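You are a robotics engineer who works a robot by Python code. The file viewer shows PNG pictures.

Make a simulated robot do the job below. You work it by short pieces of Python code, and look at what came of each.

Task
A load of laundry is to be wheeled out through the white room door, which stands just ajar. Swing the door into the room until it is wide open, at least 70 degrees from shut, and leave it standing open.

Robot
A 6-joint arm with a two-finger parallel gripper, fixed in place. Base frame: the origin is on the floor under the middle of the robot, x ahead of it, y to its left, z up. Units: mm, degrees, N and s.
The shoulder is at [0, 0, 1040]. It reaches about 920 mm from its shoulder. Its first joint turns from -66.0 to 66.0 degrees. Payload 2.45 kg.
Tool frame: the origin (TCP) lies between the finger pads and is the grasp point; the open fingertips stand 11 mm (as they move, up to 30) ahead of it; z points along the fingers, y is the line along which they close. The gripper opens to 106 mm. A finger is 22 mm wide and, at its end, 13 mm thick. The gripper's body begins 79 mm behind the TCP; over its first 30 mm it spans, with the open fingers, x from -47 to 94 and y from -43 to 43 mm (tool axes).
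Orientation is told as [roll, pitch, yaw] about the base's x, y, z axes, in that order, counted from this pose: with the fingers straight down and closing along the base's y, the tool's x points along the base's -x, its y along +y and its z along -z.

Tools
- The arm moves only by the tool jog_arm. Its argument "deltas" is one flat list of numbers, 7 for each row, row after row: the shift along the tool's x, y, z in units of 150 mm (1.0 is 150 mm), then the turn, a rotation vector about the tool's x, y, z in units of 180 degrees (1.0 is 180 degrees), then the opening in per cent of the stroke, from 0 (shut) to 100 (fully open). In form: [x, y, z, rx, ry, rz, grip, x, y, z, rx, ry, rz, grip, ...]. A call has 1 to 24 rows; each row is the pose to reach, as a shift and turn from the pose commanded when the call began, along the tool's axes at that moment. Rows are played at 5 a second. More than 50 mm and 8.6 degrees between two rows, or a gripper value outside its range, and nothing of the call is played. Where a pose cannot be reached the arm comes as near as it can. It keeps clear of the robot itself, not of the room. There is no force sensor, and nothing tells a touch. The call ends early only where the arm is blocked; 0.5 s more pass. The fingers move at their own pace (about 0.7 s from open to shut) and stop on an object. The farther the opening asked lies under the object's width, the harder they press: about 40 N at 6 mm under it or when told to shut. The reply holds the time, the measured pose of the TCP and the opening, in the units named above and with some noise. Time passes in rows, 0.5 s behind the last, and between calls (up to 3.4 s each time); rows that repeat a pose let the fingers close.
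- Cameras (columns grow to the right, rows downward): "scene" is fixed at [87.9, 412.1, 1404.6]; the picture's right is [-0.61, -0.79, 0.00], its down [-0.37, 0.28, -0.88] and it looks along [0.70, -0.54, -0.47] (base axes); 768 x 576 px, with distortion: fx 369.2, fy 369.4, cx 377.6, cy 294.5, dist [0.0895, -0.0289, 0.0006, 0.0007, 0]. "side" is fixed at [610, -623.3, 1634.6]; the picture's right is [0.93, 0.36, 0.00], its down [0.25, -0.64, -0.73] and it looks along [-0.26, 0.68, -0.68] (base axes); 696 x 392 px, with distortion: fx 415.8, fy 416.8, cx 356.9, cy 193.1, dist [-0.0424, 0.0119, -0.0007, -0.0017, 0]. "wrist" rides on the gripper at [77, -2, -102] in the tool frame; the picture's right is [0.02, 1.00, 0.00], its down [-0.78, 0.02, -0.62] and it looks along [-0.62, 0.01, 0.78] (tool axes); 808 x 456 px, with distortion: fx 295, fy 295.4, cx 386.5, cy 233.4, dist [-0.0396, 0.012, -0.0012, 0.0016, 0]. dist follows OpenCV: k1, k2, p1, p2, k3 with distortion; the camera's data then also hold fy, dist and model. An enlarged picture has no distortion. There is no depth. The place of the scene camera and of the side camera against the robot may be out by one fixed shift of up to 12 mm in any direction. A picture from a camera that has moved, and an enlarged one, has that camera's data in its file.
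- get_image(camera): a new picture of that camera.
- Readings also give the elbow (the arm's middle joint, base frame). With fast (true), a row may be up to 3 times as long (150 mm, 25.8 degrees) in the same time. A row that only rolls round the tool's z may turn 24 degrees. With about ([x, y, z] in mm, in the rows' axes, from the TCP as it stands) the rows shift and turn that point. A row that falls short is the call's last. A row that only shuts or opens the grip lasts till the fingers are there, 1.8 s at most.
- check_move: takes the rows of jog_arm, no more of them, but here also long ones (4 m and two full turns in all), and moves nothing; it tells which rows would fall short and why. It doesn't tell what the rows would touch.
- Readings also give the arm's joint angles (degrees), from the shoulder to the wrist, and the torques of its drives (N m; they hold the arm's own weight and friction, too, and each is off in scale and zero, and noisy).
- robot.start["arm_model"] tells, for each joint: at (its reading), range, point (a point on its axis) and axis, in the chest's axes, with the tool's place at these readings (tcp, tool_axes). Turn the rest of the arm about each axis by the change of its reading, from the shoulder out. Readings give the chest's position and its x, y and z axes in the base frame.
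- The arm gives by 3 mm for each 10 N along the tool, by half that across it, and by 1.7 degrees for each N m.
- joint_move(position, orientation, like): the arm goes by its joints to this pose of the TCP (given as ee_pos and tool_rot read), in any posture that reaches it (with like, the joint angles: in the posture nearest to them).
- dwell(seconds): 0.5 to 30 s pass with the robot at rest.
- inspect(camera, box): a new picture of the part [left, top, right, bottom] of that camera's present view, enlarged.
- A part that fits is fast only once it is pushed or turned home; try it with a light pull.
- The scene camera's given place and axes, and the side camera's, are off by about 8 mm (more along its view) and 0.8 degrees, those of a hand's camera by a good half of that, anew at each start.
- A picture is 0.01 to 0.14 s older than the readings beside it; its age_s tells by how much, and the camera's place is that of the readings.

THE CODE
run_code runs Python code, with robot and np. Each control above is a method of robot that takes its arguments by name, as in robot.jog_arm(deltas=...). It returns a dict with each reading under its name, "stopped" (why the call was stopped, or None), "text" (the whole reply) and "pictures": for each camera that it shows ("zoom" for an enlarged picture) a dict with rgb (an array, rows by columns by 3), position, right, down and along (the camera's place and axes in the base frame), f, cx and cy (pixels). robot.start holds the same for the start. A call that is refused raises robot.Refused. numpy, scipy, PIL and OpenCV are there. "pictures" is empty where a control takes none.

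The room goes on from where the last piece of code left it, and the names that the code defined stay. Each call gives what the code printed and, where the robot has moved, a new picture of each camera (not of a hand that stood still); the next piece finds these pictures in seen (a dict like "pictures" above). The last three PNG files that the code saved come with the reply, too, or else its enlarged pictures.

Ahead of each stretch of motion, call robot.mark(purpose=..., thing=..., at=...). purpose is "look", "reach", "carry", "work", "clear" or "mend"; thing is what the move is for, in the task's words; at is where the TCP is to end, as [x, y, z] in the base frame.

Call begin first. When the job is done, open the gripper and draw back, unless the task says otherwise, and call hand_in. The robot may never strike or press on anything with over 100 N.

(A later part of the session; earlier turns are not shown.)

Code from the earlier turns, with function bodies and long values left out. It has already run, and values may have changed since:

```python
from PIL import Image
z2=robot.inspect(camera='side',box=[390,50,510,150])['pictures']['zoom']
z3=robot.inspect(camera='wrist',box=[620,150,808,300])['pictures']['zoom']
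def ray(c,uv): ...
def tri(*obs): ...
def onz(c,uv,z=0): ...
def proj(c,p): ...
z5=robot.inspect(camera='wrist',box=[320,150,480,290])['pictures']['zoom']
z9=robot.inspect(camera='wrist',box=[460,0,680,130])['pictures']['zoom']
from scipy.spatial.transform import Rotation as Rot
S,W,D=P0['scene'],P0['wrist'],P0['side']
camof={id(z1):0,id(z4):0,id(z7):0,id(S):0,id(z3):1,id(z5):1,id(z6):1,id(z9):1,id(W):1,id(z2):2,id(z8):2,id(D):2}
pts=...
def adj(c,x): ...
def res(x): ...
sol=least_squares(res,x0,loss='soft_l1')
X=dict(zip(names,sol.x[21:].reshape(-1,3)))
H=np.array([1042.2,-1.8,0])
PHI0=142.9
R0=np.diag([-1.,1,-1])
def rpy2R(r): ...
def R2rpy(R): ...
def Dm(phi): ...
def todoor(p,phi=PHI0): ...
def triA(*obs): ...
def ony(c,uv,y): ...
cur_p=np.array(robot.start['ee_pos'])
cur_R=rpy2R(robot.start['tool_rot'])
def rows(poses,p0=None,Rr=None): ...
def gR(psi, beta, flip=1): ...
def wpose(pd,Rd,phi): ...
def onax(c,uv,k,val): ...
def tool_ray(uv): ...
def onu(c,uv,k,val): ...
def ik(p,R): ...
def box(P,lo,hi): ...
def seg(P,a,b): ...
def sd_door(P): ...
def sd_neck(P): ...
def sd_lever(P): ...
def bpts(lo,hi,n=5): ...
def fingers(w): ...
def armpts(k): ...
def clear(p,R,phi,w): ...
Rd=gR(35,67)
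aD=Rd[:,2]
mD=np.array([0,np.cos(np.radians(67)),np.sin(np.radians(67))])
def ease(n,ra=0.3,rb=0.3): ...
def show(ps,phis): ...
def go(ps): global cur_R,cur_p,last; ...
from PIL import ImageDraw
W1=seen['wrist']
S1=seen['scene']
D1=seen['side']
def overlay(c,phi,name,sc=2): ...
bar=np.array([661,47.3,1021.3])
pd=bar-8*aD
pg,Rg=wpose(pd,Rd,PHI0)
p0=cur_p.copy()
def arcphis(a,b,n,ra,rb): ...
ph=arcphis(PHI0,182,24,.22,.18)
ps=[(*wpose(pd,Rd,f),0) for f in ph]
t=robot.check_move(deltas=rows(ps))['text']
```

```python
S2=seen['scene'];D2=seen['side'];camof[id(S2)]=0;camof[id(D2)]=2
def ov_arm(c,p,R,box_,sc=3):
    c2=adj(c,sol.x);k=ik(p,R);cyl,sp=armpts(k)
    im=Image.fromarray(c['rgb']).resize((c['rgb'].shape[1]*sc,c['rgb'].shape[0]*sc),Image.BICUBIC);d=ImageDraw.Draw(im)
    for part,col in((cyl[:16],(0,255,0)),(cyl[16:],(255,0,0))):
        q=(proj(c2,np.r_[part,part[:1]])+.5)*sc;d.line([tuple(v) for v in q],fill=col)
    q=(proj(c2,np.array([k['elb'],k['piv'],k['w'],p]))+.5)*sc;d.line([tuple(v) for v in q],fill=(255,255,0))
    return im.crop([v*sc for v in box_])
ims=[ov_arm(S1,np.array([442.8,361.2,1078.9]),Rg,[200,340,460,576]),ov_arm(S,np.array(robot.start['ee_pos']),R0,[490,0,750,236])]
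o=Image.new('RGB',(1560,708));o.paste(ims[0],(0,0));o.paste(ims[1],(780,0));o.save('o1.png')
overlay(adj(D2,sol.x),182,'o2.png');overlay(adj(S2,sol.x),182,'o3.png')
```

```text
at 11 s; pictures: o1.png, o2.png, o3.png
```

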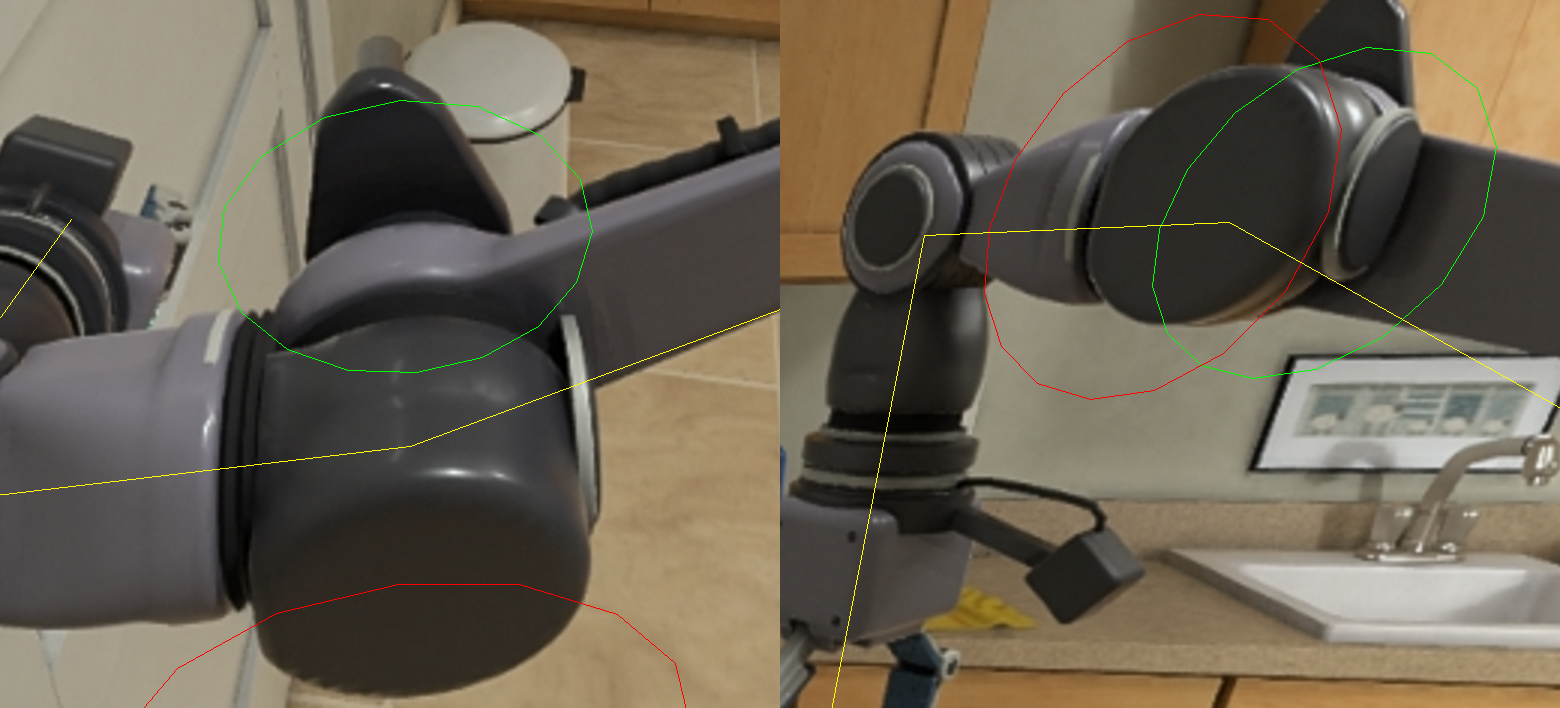

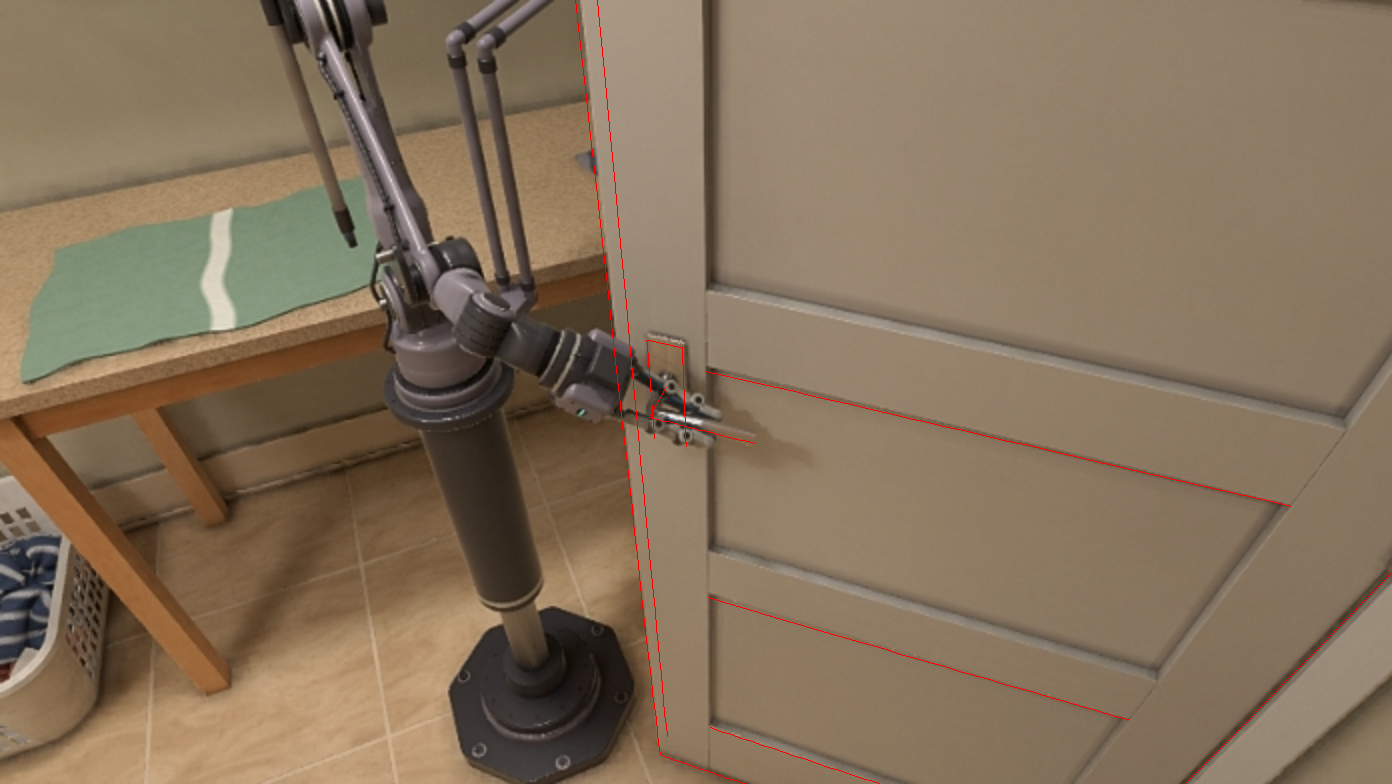

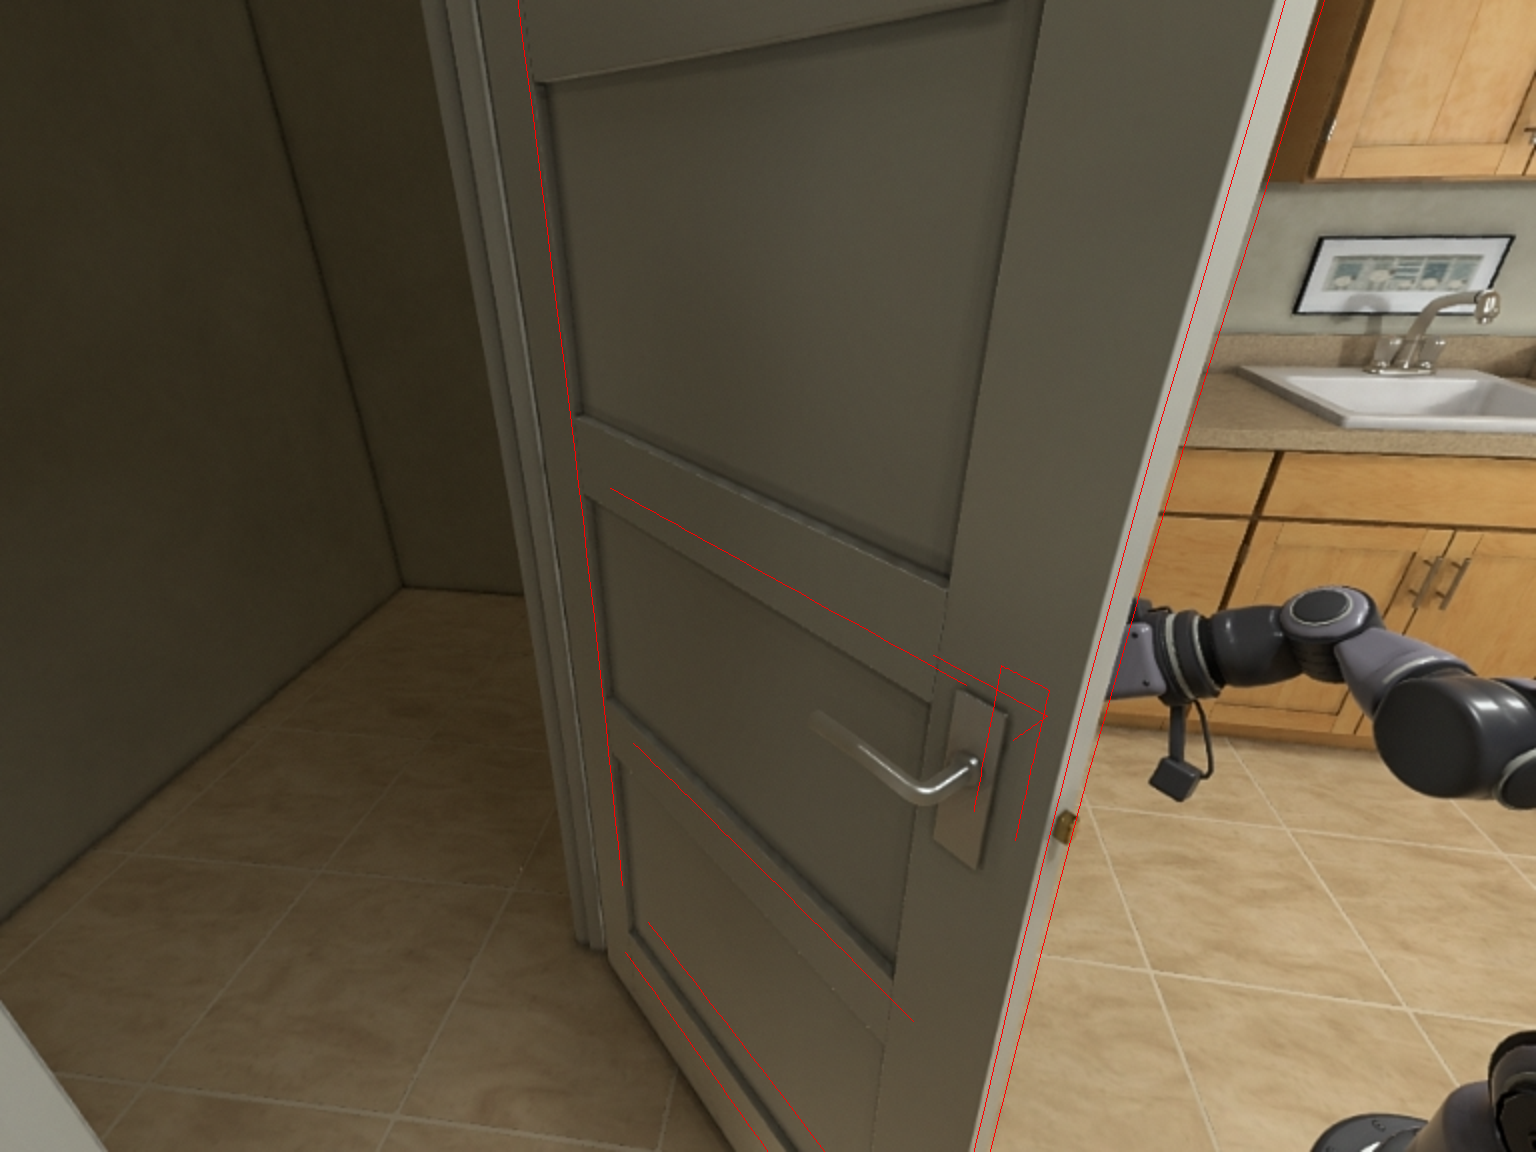

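```python
PHE=212.3
def retreat(phi,n=20):
    pe,Re=wpose(pd,Rd,phi)
    a=Re[:,2];ax=np.cross(a,[0,0,-1]);ang=np.arccos(-a[2]);ax/=np.linalg.norm(ax)
    w0=pe-226*a;dd=-aD+0.25*mD;dd=Dm(phi)@dd/np.linalg.norm(dd)
    from scipy.interpolate import PchipInterpolator as PI
    w1=w0+45*dd
    def pol(r,b,z): return np.array([r*np.cos(np.radians(b)),r*np.sin(np.radians(b)),z])
    r1=np.hypot(*w1[:2])
    Wp=np.array([w0,w0+22*dd,w1,pol(r1-8,-61.5,w1[2]+25),pol(r1-50,-62,w1[2]+85),pol(r1-160,-61.5,w1[2]+160),pol(340,-59,1370)])
    fr=np.array([0,0,0,.12,.45,.85,1])
    s=np.r_[0,np.cumsum(np.linalg.norm(np.diff(Wp,axis=0),axis=1)+np.diff(fr)*ang*130)]
    fw,ff=PI(s,Wp),PI(s,fr);out=[]
    for e in ease(n,.35,.25)*s[-1]:
        R=Rot.from_rotvec(ax*ang*float(ff(e))).as_matrix()@Re
        out.append((fw(e)+226*R[:,2],R,43+57*float(np.clip((ff(e)-.55)/.45,0,1))))
    return out
ret=retreat(PHE);show(ret,[PHE]*len(ret))
ph=arcphis(182,PHE,19,.22,.4);print(np.diff(np.r_[182,ph]))
ps=[(*wpose(pd,Rd,f),0) for f in ph]
t=robot.check_move(deltas=rows(ps))['text'];print(t)
t2=robot.check_move(deltas=rows([ps[8],ps[12],ps[-1]]+ret))['text'];print(t2)
if t.startswith('every row') and t2.startswith('every row'):
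    robot.mark(purpose='work',thing='white room door',at=[float(v) for v in ps[-1][0]])
    r=go(ps)
```

```text
212.3 [ 502.2 -402.7 1028.4] {'arm': 31, 'fd': 11, 'fn': 13, 'fl': 12, 'bd': 25, 'bn': 37} [ 56.  62.  98.  57. 101. -70.] 570 
212.3 [ 496.5 -410.5 1036.7] {'arm': 38, 'fd': 12, 'fn': 15, 'fl': 12, 'bd': 28, 'bn': 49} [ 56.  62.  96.  57. 102. -70.] 575 step 13 0.0
212.3 [ 487.5 -424.  1050.6] {'arm': 51, 'fd': 16, 'fn': 19, 'fl': 13, 'bd': 35, 'bn': 70} [ 58.  64.  91.  57. 103. -71.] 584 step 21 0.0
212.3 [ 470.  -435.5 1060.1] {'arm': 65, 'fd': 17, 'fn': 17, 'fl': 13, 'bd': 40, 'bn': 93} [ 59.  65.  88.  56. 104. -72.] 587 step 23 1.1
212.3 [ 441.8 -449.2 1057.7] {'arm': 77, 'fd': 15, 'fn': 9, 'fl': 19, 'bd': 48, 'bn': 116} [ 61.  62.  88.  51. 105. -74.] 585 step 32 4.4
212.3 [ 421.  -456.9 1058.5] {'arm': 81, 'fd': 14, 'fn': 22, 'fl': 32, 'bd': 48, 'bn': 131} [ 62.  60.  87.  46. 104. -76.] 583 step 22 5.3
212.3 [ 400.7 -459.6 1060.9] {'arm': 79, 'fd': 9, 'fn': 33, 'fl': 47, 'bd': 43, 'bn': 141} [ 62.  55.  87.  39. 103. -78.] 576 step 21 6.6
212.3 [ 379.7 -459.8 1065.4] {'arm': 75, 'fd': 3, 'fn': 49, 'fl': 66, 'bd': 40, 'bn': 149} [ 62.  50.  88.  32. 101. -79.] 568 step 21 6.6
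212.3 [ 357.9 -458.8 1071.8] {'arm': 74, 'fd': 15, 'fn': 68, 'fl': 87, 'bd': 44, 'bn': 158} [ 62.  45.  88.  27.  99. -80.] 559 step 23 5.7
212.3 [ 335.1 -455.8 1079.9] {'arm': 73, 'fd': 33, 'fn': 89, 'fl': 110, 'bd': 48, 'bn': 170} [ 62.  40.  88.  21.  97. -81.] 548 step 24 5.7
212.3 [ 312.  -449.8 1089.6] {'arm': 75, 'fd': 51, 'fn': 113, 'fl': 134, 'bd': 53, 'bn': 182} [ 62.  35.  88.  16.  96. -81.] 536 step 26 5.4
212.3 [ 289.8 -440.3 1099.9] {'arm': 78, 'fd': 71, 'fn': 137, 'fl': 157, 'bd': 58, 'bn': 195} [ 62.  29.  88.  12.  94. -82.] 523 step 26 4.6
212.3 [ 269.7 -426.2 1109.5] {'arm': 79, 'fd': 91, 'fn': 153, 'fl': 176, 'bd': 63, 'bn': 207} [ 62.  24.  88.   9.  93. -82.] 508 step 26 3.5
212.3 [ 251.2 -407.7 1117.8] {'arm': 82, 'fd': 103, 'fn': 166, 'fl': 193, 'bd': 70, 'bn': 216} [ 61.  18.  89.   6.  92. -81.] 491 step 27 2.6
212.3 [ 232.3 -386.  1125.8] {'arm': 91, 'fd': 109, 'fn': 180, 'fl': 212, 'bd': 78, 'bn': 228} [ 61.  13.  89.   4.  91. -81.] 472 step 30 2.4
212.3 [ 213.7 -361.1 1133. ] {'arm': 106, 'fd': 116, 'fn': 196, 'fl': 233, 'bd': 94, 'bn': 241} [ 61.   6.  88.   2.  91. -81.] 453 step 32 2.0
212.3 [ 197.4 -335.4 1138.5] {'arm': 124, 'fd': 124, 'fn': 211, 'fl': 252, 'bd': 115, 'bn': 256} [ 60.   0.  88.   1.  90. -80.] 435 step 31 1.3
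212.3 [ 185.1 -312.7 1141.9] {'arm': 142, 'fd': 134, 'fn': 224, 'fl': 268, 'bd': 132, 'bn': 269} [ 60.  -4.  87.   0.  90. -80.] 421 step 26 0.7
212.3 [ 177.6 -297.1 1143.5] {'arm': 155, 'fd': 143, 'fn': 232, 'fl': 279, 'bd': 144, 'bn': 277} [ 59.  -8.  86.   0.  90. -79.] 411 step 17 0.2
212.3 [ 175.1 -291.4 1144. ] {'arm': 159, 'fd': 146, 'fn': 236, 'fl': 282, 'bd': 149, 'bn': 281} [ 59.  -9.  86.  -0.  90. -79.] 408 step 6 0.0
[0.4 1.  1.6 2.  2.1 2.1 2.1 2.1 2.1 2.1 2.1 2.1 2.  1.9 1.7 1.4 1.  0.6
 0.2]
every row is in reach
every row is in reach
clock: 14.8
ee_pos: [504.2, -399.5, 1024.3]
tool_rot: [36.8, -48.9, 3.5]
width: 15.4
joint angles: [55.3, 62.2, 0.0, 98.3, 57.5, 101.6, -69.6]
joint torques: [-1.35, -22.05, 0.04, -8.26, 1.21, -0.32, 0.33]
elbow: [155.6, -227.1, 1184.8]
joints allow a turn about the tool's z of: [240.0, -100.0]
chest position: [-0.4, 0.4, 1039.8]
chest axes: [[1.0, 0.0, 0.0001], [0.0, 1.0, 0.0], [-0.0001, 0.0, 1.0]]
err [ 0.   0.5 -1.2] [0.2 0.1 0.6]
at 15 s; pictures: scene, wrist, side
```

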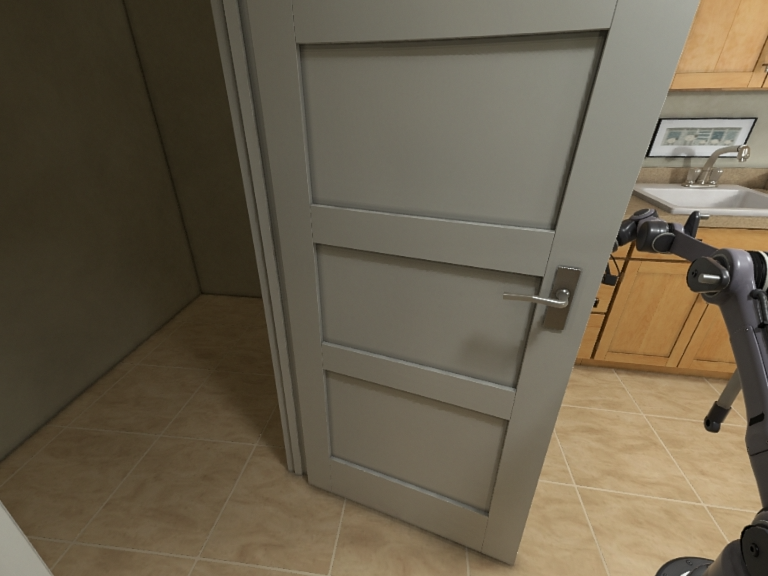

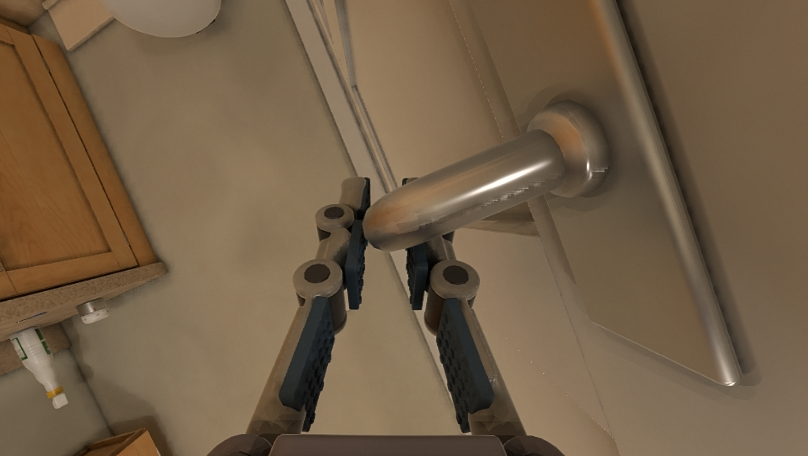

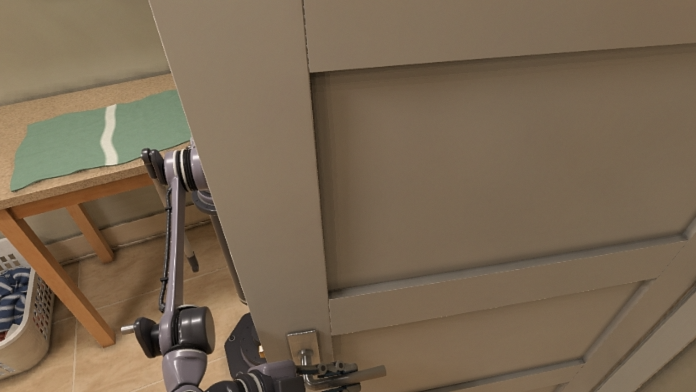

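```python
S3=seen['scene'];camof[id(S3)]=0;Sa=adj(S3,sol.x)
f1=onz(Sa,(308,483),12);f2=onz(Sa,(514,565),12);print('door foot',f1,f2,np.degrees(np.arctan2(*(f2-f1)[1::-1]))%360)
m1=onz(Sa,(313,243),1054.5);m2=onz(Sa,(543,276),1054.5);print('rail',m1,m2,np.degrees(np.arctan2(*(m2-m1)[1::-1]))%360)
# wall direction: skirting ends on both sides of the doorway
sk1=onz(adj(z5,sol.x),(291,190),10);sk2=onz(adj(z9,sol.x),(371,158),10);print('skirting',sk1,sk2,np.degrees(np.arctan2(*(sk2-sk1)[1::-1])))
from scipy.interpolate import PchipInterpolator as PI
def retreat(phi,n=20):
    pe,Re=wpose(pd,Rd,phi);a=Re[:,2];w0=pe-226*a;dd=-aD+0.3*mD;dd=Dm(phi)@dd/np.linalg.norm(dd)
    w1=w0+42*dd;r1=np.hypot(*w1[:2]);z1_=w1[2]
    def pol(r,b,z): return np.array([r*np.cos(np.radians(b)),r*np.sin(np.radians(b)),z])
    Wp=np.array([w0,w0+21*dd,w1,pol(r1-5,-60.5,z1_+24),pol(r1-24,-62,z1_+62),pol(r1-75,-62.3,z1_+112),pol(r1-180,-61.5,z1_+170),pol(340,-59,1370)])
    A=[aD,aD,aD,[-.81,-.13,-.57],[-.70,.02,-.71],[-.42,.14,-.90],[-.10,.10,-1],[0,0,-1]]
    rv=[]
    for v in A:
        v=Dm(phi)@np.array(v)/np.linalg.norm(v);c=np.cross(a,v);s_=np.linalg.norm(c)
        rv.append(c*(np.arctan2(s_,a@v)/s_) if s_>1e-9 else np.zeros(3))
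    rv=np.array(rv)
    s=np.r_[0,np.cumsum(np.linalg.norm(np.diff(Wp,axis=0),axis=1)+np.linalg.norm(np.diff(rv,axis=0),axis=1)*150)]
    fw,fr=PI(s,Wp),PI(s,rv);out=[]
    for e in ease(n,.35,.25)*s[-1]:
        R=Rot.from_rotvec(fr(e)).as_matrix()@Re
        out.append((fw(e)+226*R[:,2],R,43+57*float(np.clip((e-s[5])/(s[-1]-s[5])*1.3,0,1))))
    return out
ret=retreat(PHE,21);show(ret,[PHE]*len(ret))
full=[(cur_p,cur_R,43),(cur_p,cur_R,43)]+ret
print(robot.check_move(deltas=rows(full))['text'])
```

```text
door foot [1024.8   34.2   12. ] [ 358.1 -376.1   12. ] 211.61330132522406
rail [ 928.2  -19.  1054.5] [ 449.2 -320.3 1054.5] 212.16744944246997
skirting [1134.9 -106.1   10. ] [390.2 639.5  10. ] 134.96256703361914
212.3 [ 502.4 -402.6 1028.4] {'arm': 31, 'fd': 11, 'fn': 13, 'fl': 12, 'bd': 25, 'bn': 37} [ 56.  62.  98.  57. 101. -70.] 570 
212.3 [ 497.  -410.2 1036.8] {'arm': 38, 'fd': 12, 'fn': 15, 'fl': 12, 'bd': 28, 'bn': 49} [ 56.  62.  96.  57. 102. -70.] 575 step 13 0.0
212.3 [ 488.5 -423.2 1050.8] {'arm': 50, 'fd': 16, 'fn': 19, 'fl': 13, 'bd': 35, 'bn': 70} [ 58.  64.  91.  57. 103. -71.] 584 step 21 0.0
212.3 [ 477.  -436.8 1061.8] {'arm': 63, 'fd': 21, 'fn': 22, 'fl': 16, 'bd': 40, 'bn': 90} [ 59.  65.  88.  57. 103. -72.] 587 step 21 1.5
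212.3 [ 466.8 -455.9 1068. ] {'arm': 76, 'fd': 32, 'fn': 19, 'fl': 16, 'bd': 52, 'bn': 108} [ 60.  63.  87.  55. 100. -73.] 587 step 23 4.4
212.3 [ 456.8 -471.8 1072.6] {'arm': 82, 'fd': 41, 'fn': 23, 'fl': 24, 'bd': 59, 'bn': 122} [ 61.  60.  87.  51.  96. -74.] 584 step 19 5.6
212.3 [ 442.2 -487.8 1073.9] {'arm': 86, 'fd': 51, 'fn': 33, 'fl': 37, 'bd': 64, 'bn': 137} [ 62.  57.  86.  45.  92. -75.] 580 step 22 7.0
212.3 [ 424.1 -498.1 1075.3] {'arm': 88, 'fd': 51, 'fn': 47, 'fl': 50, 'bd': 64, 'bn': 149} [ 62.  53.  86.  40.  89. -76.] 575 step 21 6.6
212.3 [ 403.2 -503.8 1076.7] {'arm': 86, 'fd': 50, 'fn': 59, 'fl': 64, 'bd': 60, 'bn': 156} [ 62.  48.  87.  33.  86. -77.] 566 step 22 7.0
212.3 [ 380.5 -504.1 1080.5] {'arm': 83, 'fd': 46, 'fn': 75, 'fl': 83, 'bd': 56, 'bn': 162} [ 62.  43.  87.  27.  84. -76.] 556 step 23 6.4
212.3 [ 356.5 -498.7 1087.1] {'arm': 80, 'fd': 43, 'fn': 88, 'fl': 103, 'bd': 55, 'bn': 170} [ 62.  38.  88.  22.  83. -77.] 545 step 25 5.3
212.3 [ 330.2 -488.6 1095.5] {'arm': 79, 'fd': 51, 'fn': 105, 'fl': 130, 'bd': 59, 'bn': 181} [ 62.  33.  88.  17.  83. -77.] 533 step 29 5.4
212.3 [ 303.4 -473.8 1104.9] {'arm': 81, 'fd': 68, 'fn': 127, 'fl': 159, 'bd': 62, 'bn': 194} [ 62.  28.  88.  12.  83. -77.] 519 step 32 5.1
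212.3 [ 278.6 -453.7 1114.2] {'arm': 82, 'fd': 82, 'fn': 151, 'fl': 183, 'bd': 66, 'bn': 210} [ 62.  23.  88.   8.  84. -78.] 504 step 33 4.1
212.3 [ 257.4 -427.7 1121.8] {'arm': 84, 'fd': 100, 'fn': 174, 'fl': 199, 'bd': 71, 'bn': 223} [ 61.  17.  88.   5.  85. -78.] 488 step 34 2.7
212.3 [ 236.7 -398.1 1128.7] {'arm': 91, 'fd': 113, 'fn': 186, 'fl': 215, 'bd': 79, 'bn': 234} [ 61.  11.  88.   4.  87. -78.] 470 step 37 2.3
212.3 [ 216.6 -367.  1134.9] {'arm': 106, 'fd': 118, 'fn': 200, 'fl': 234, 'bd': 93, 'bn': 245} [ 61.   5.  88.   2.  88. -79.] 451 step 38 2.1
212.3 [ 199.1 -337.4 1139.5] {'arm': 125, 'fd': 125, 'fn': 212, 'fl': 253, 'bd': 114, 'bn': 257} [ 60.  -0.  87.   1.  89. -79.] 434 step 35 1.7
212.3 [ 185.9 -313.1 1142.3] {'arm': 142, 'fd': 134, 'fn': 224, 'fl': 268, 'bd': 132, 'bn': 269} [ 60.  -5.  87.   0.  89. -79.] 420 step 28 1.2
212.3 [ 177.8 -297.  1143.6] {'arm': 155, 'fd': 143, 'fn': 233, 'fl': 279, 'bd': 144, 'bn': 278} [ 59.  -8.  86.   0.  90. -79.] 411 step 18 0.7
212.3 [ 175.1 -291.4 1144. ] {'arm': 159, 'fd': 146, 'fn': 236, 'fl': 282, 'bd': 149, 'bn': 281} [ 59.  -9.  86.   0.  90. -79.] 408 step 6 0.2
every row is in reach
at 15 s; pictures: scene, wrist, side
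```

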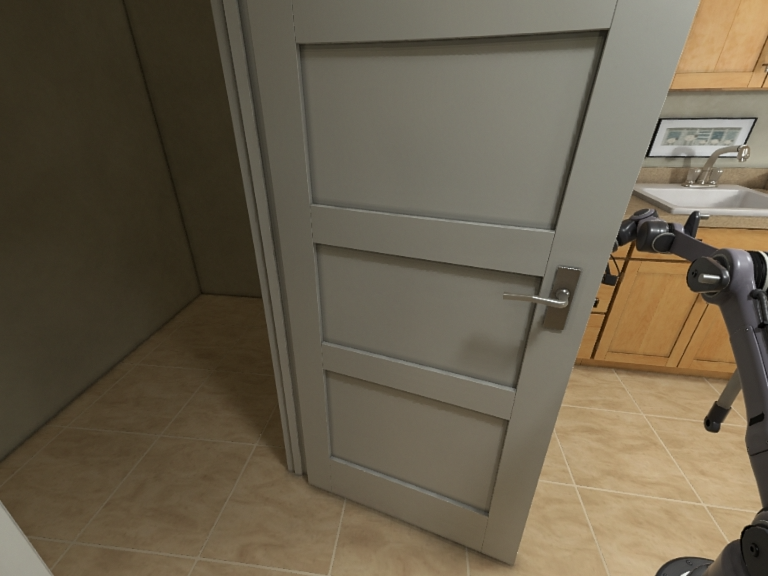

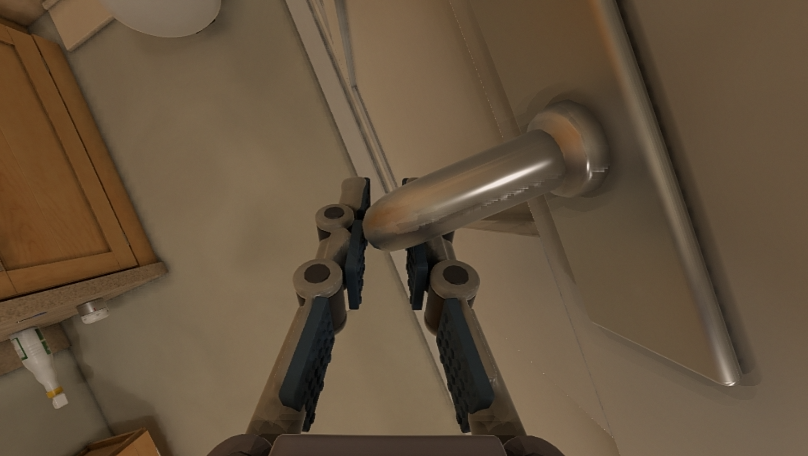

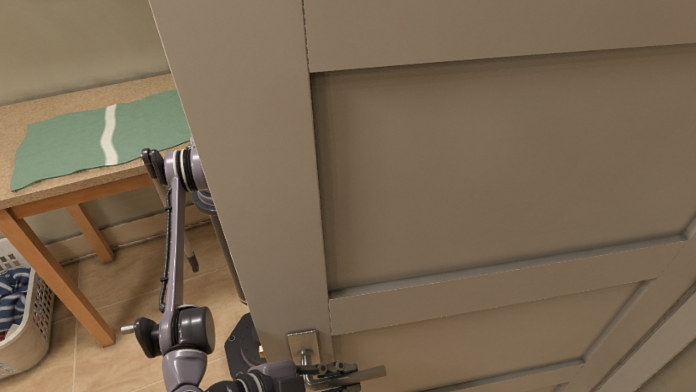

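```python
robot.mark(purpose='clear',thing='handle of the white room door',at=[float(v) for v in ret[-1][0]])
r=go([(cur_p,cur_R,43)])
```

```text
clock: 15.4
ee_pos: [504.7, -399.6, 1024.5]
tool_rot: [36.8, -48.9, 3.0]
width: 46.0
joint angles: [55.2, 61.7, 0.0, 98.8, 57.6, 101.2, -69.4]
joint torques: [0.3, -21.98, -0.13, -8.19, 0.94, 0.12, 0.13]
elbow: [157.7, -224.6, 1188.8]
joints allow a turn about the tool's z of: [240.0, -100.0]
chest position: [-0.3, 0.4, 1039.8]
chest axes: [[1.0, 0.0, 0.0], [0.0, 1.0, 0.0], [0.0, 0.0, 1.0]]
err [ 0.5  0.4 -1. ] [0.2 0.1 0.1]
at 15 s; pictures: scene, wrist, side
```

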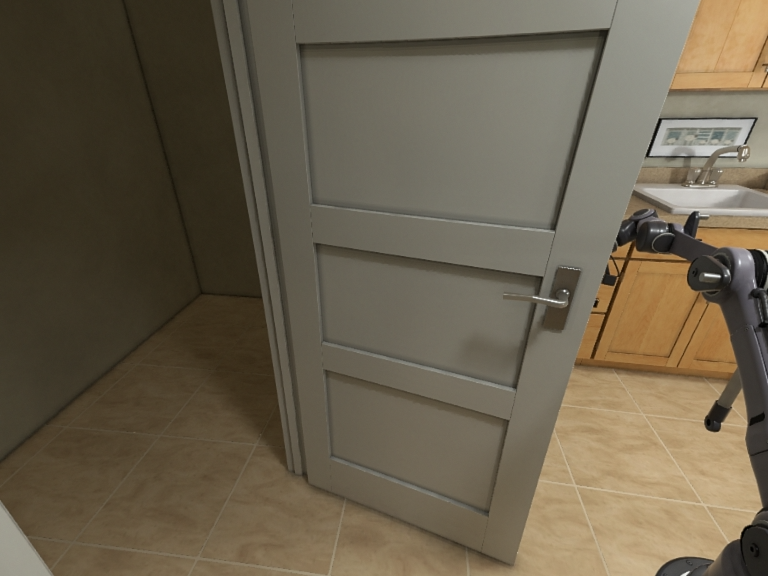

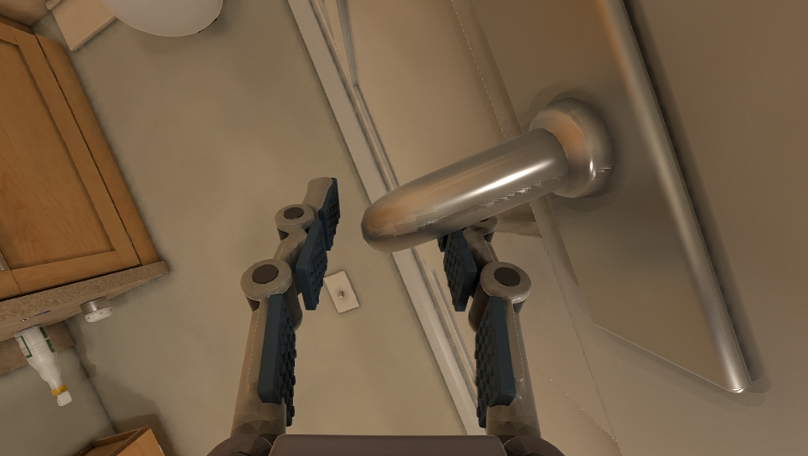

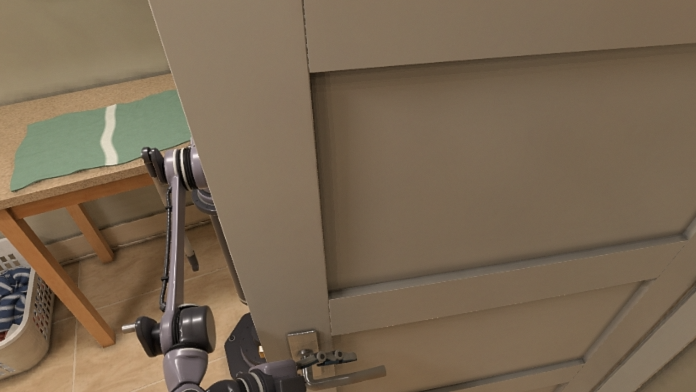

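```python
robot.mark(purpose='clear',thing='white room door',at=[float(v) for v in ret[-1][0]])
r=go(ret)
```

```text
clock: 20.1
ee_pos: [175.1, -291.8, 1143.3]
tool_rot: [-0.1, 0.1, 20.2]
width: 104.6
joint angles: [58.8, -8.8, 0.0, 85.9, -0.1, 89.9, -79.0]
joint torques: [0.38, -7.51, -0.1, -8.98, 0.03, 0.13, 0.06]
elbow: [-23.8, 41.0, 1349.5]
joints allow a turn about the tool's z of: [250.0, -90.0]
chest position: [-0.3, 0.4, 1039.8]
chest axes: [[1.0, 0.0, 0.0], [0.0, 1.0, 0.0], [0.0, 0.0, 1.0]]
err [-0.  -0.4 -0.7] [-0.1  0.1 -0. ]
at 20 s; pictures: scene, wrist, side
```

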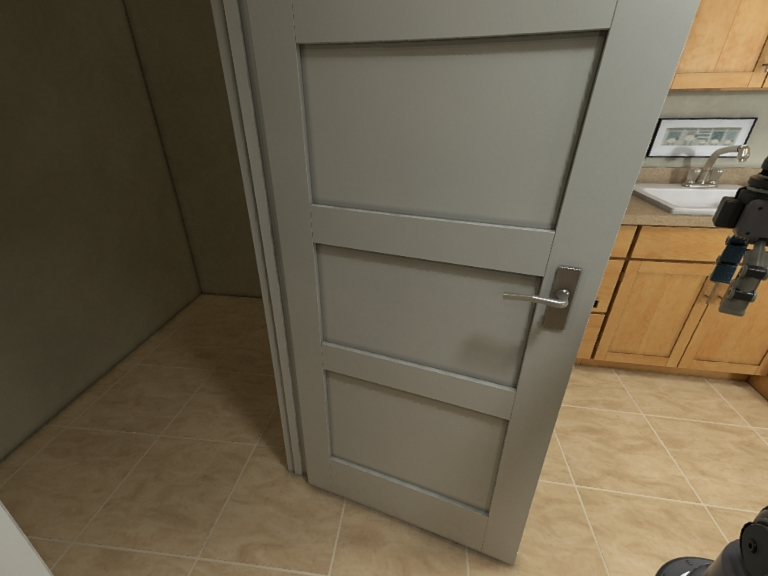

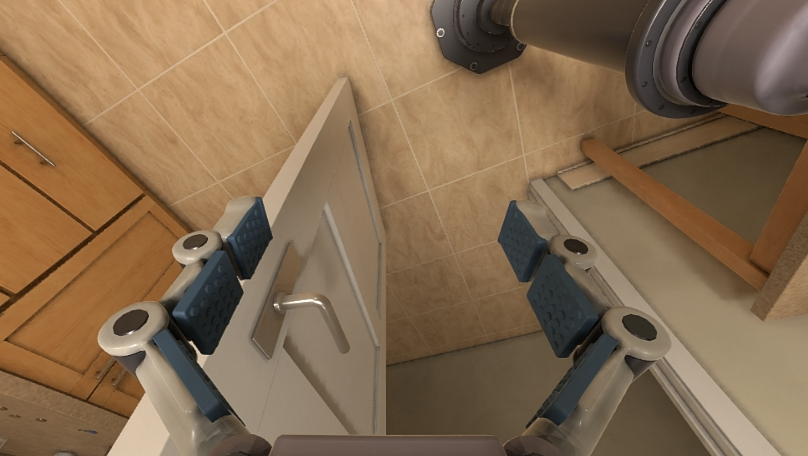

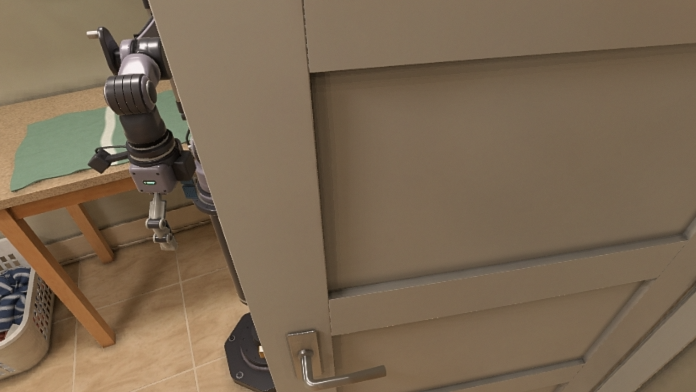

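Request:
hand_in()

```text
Handed in.
```

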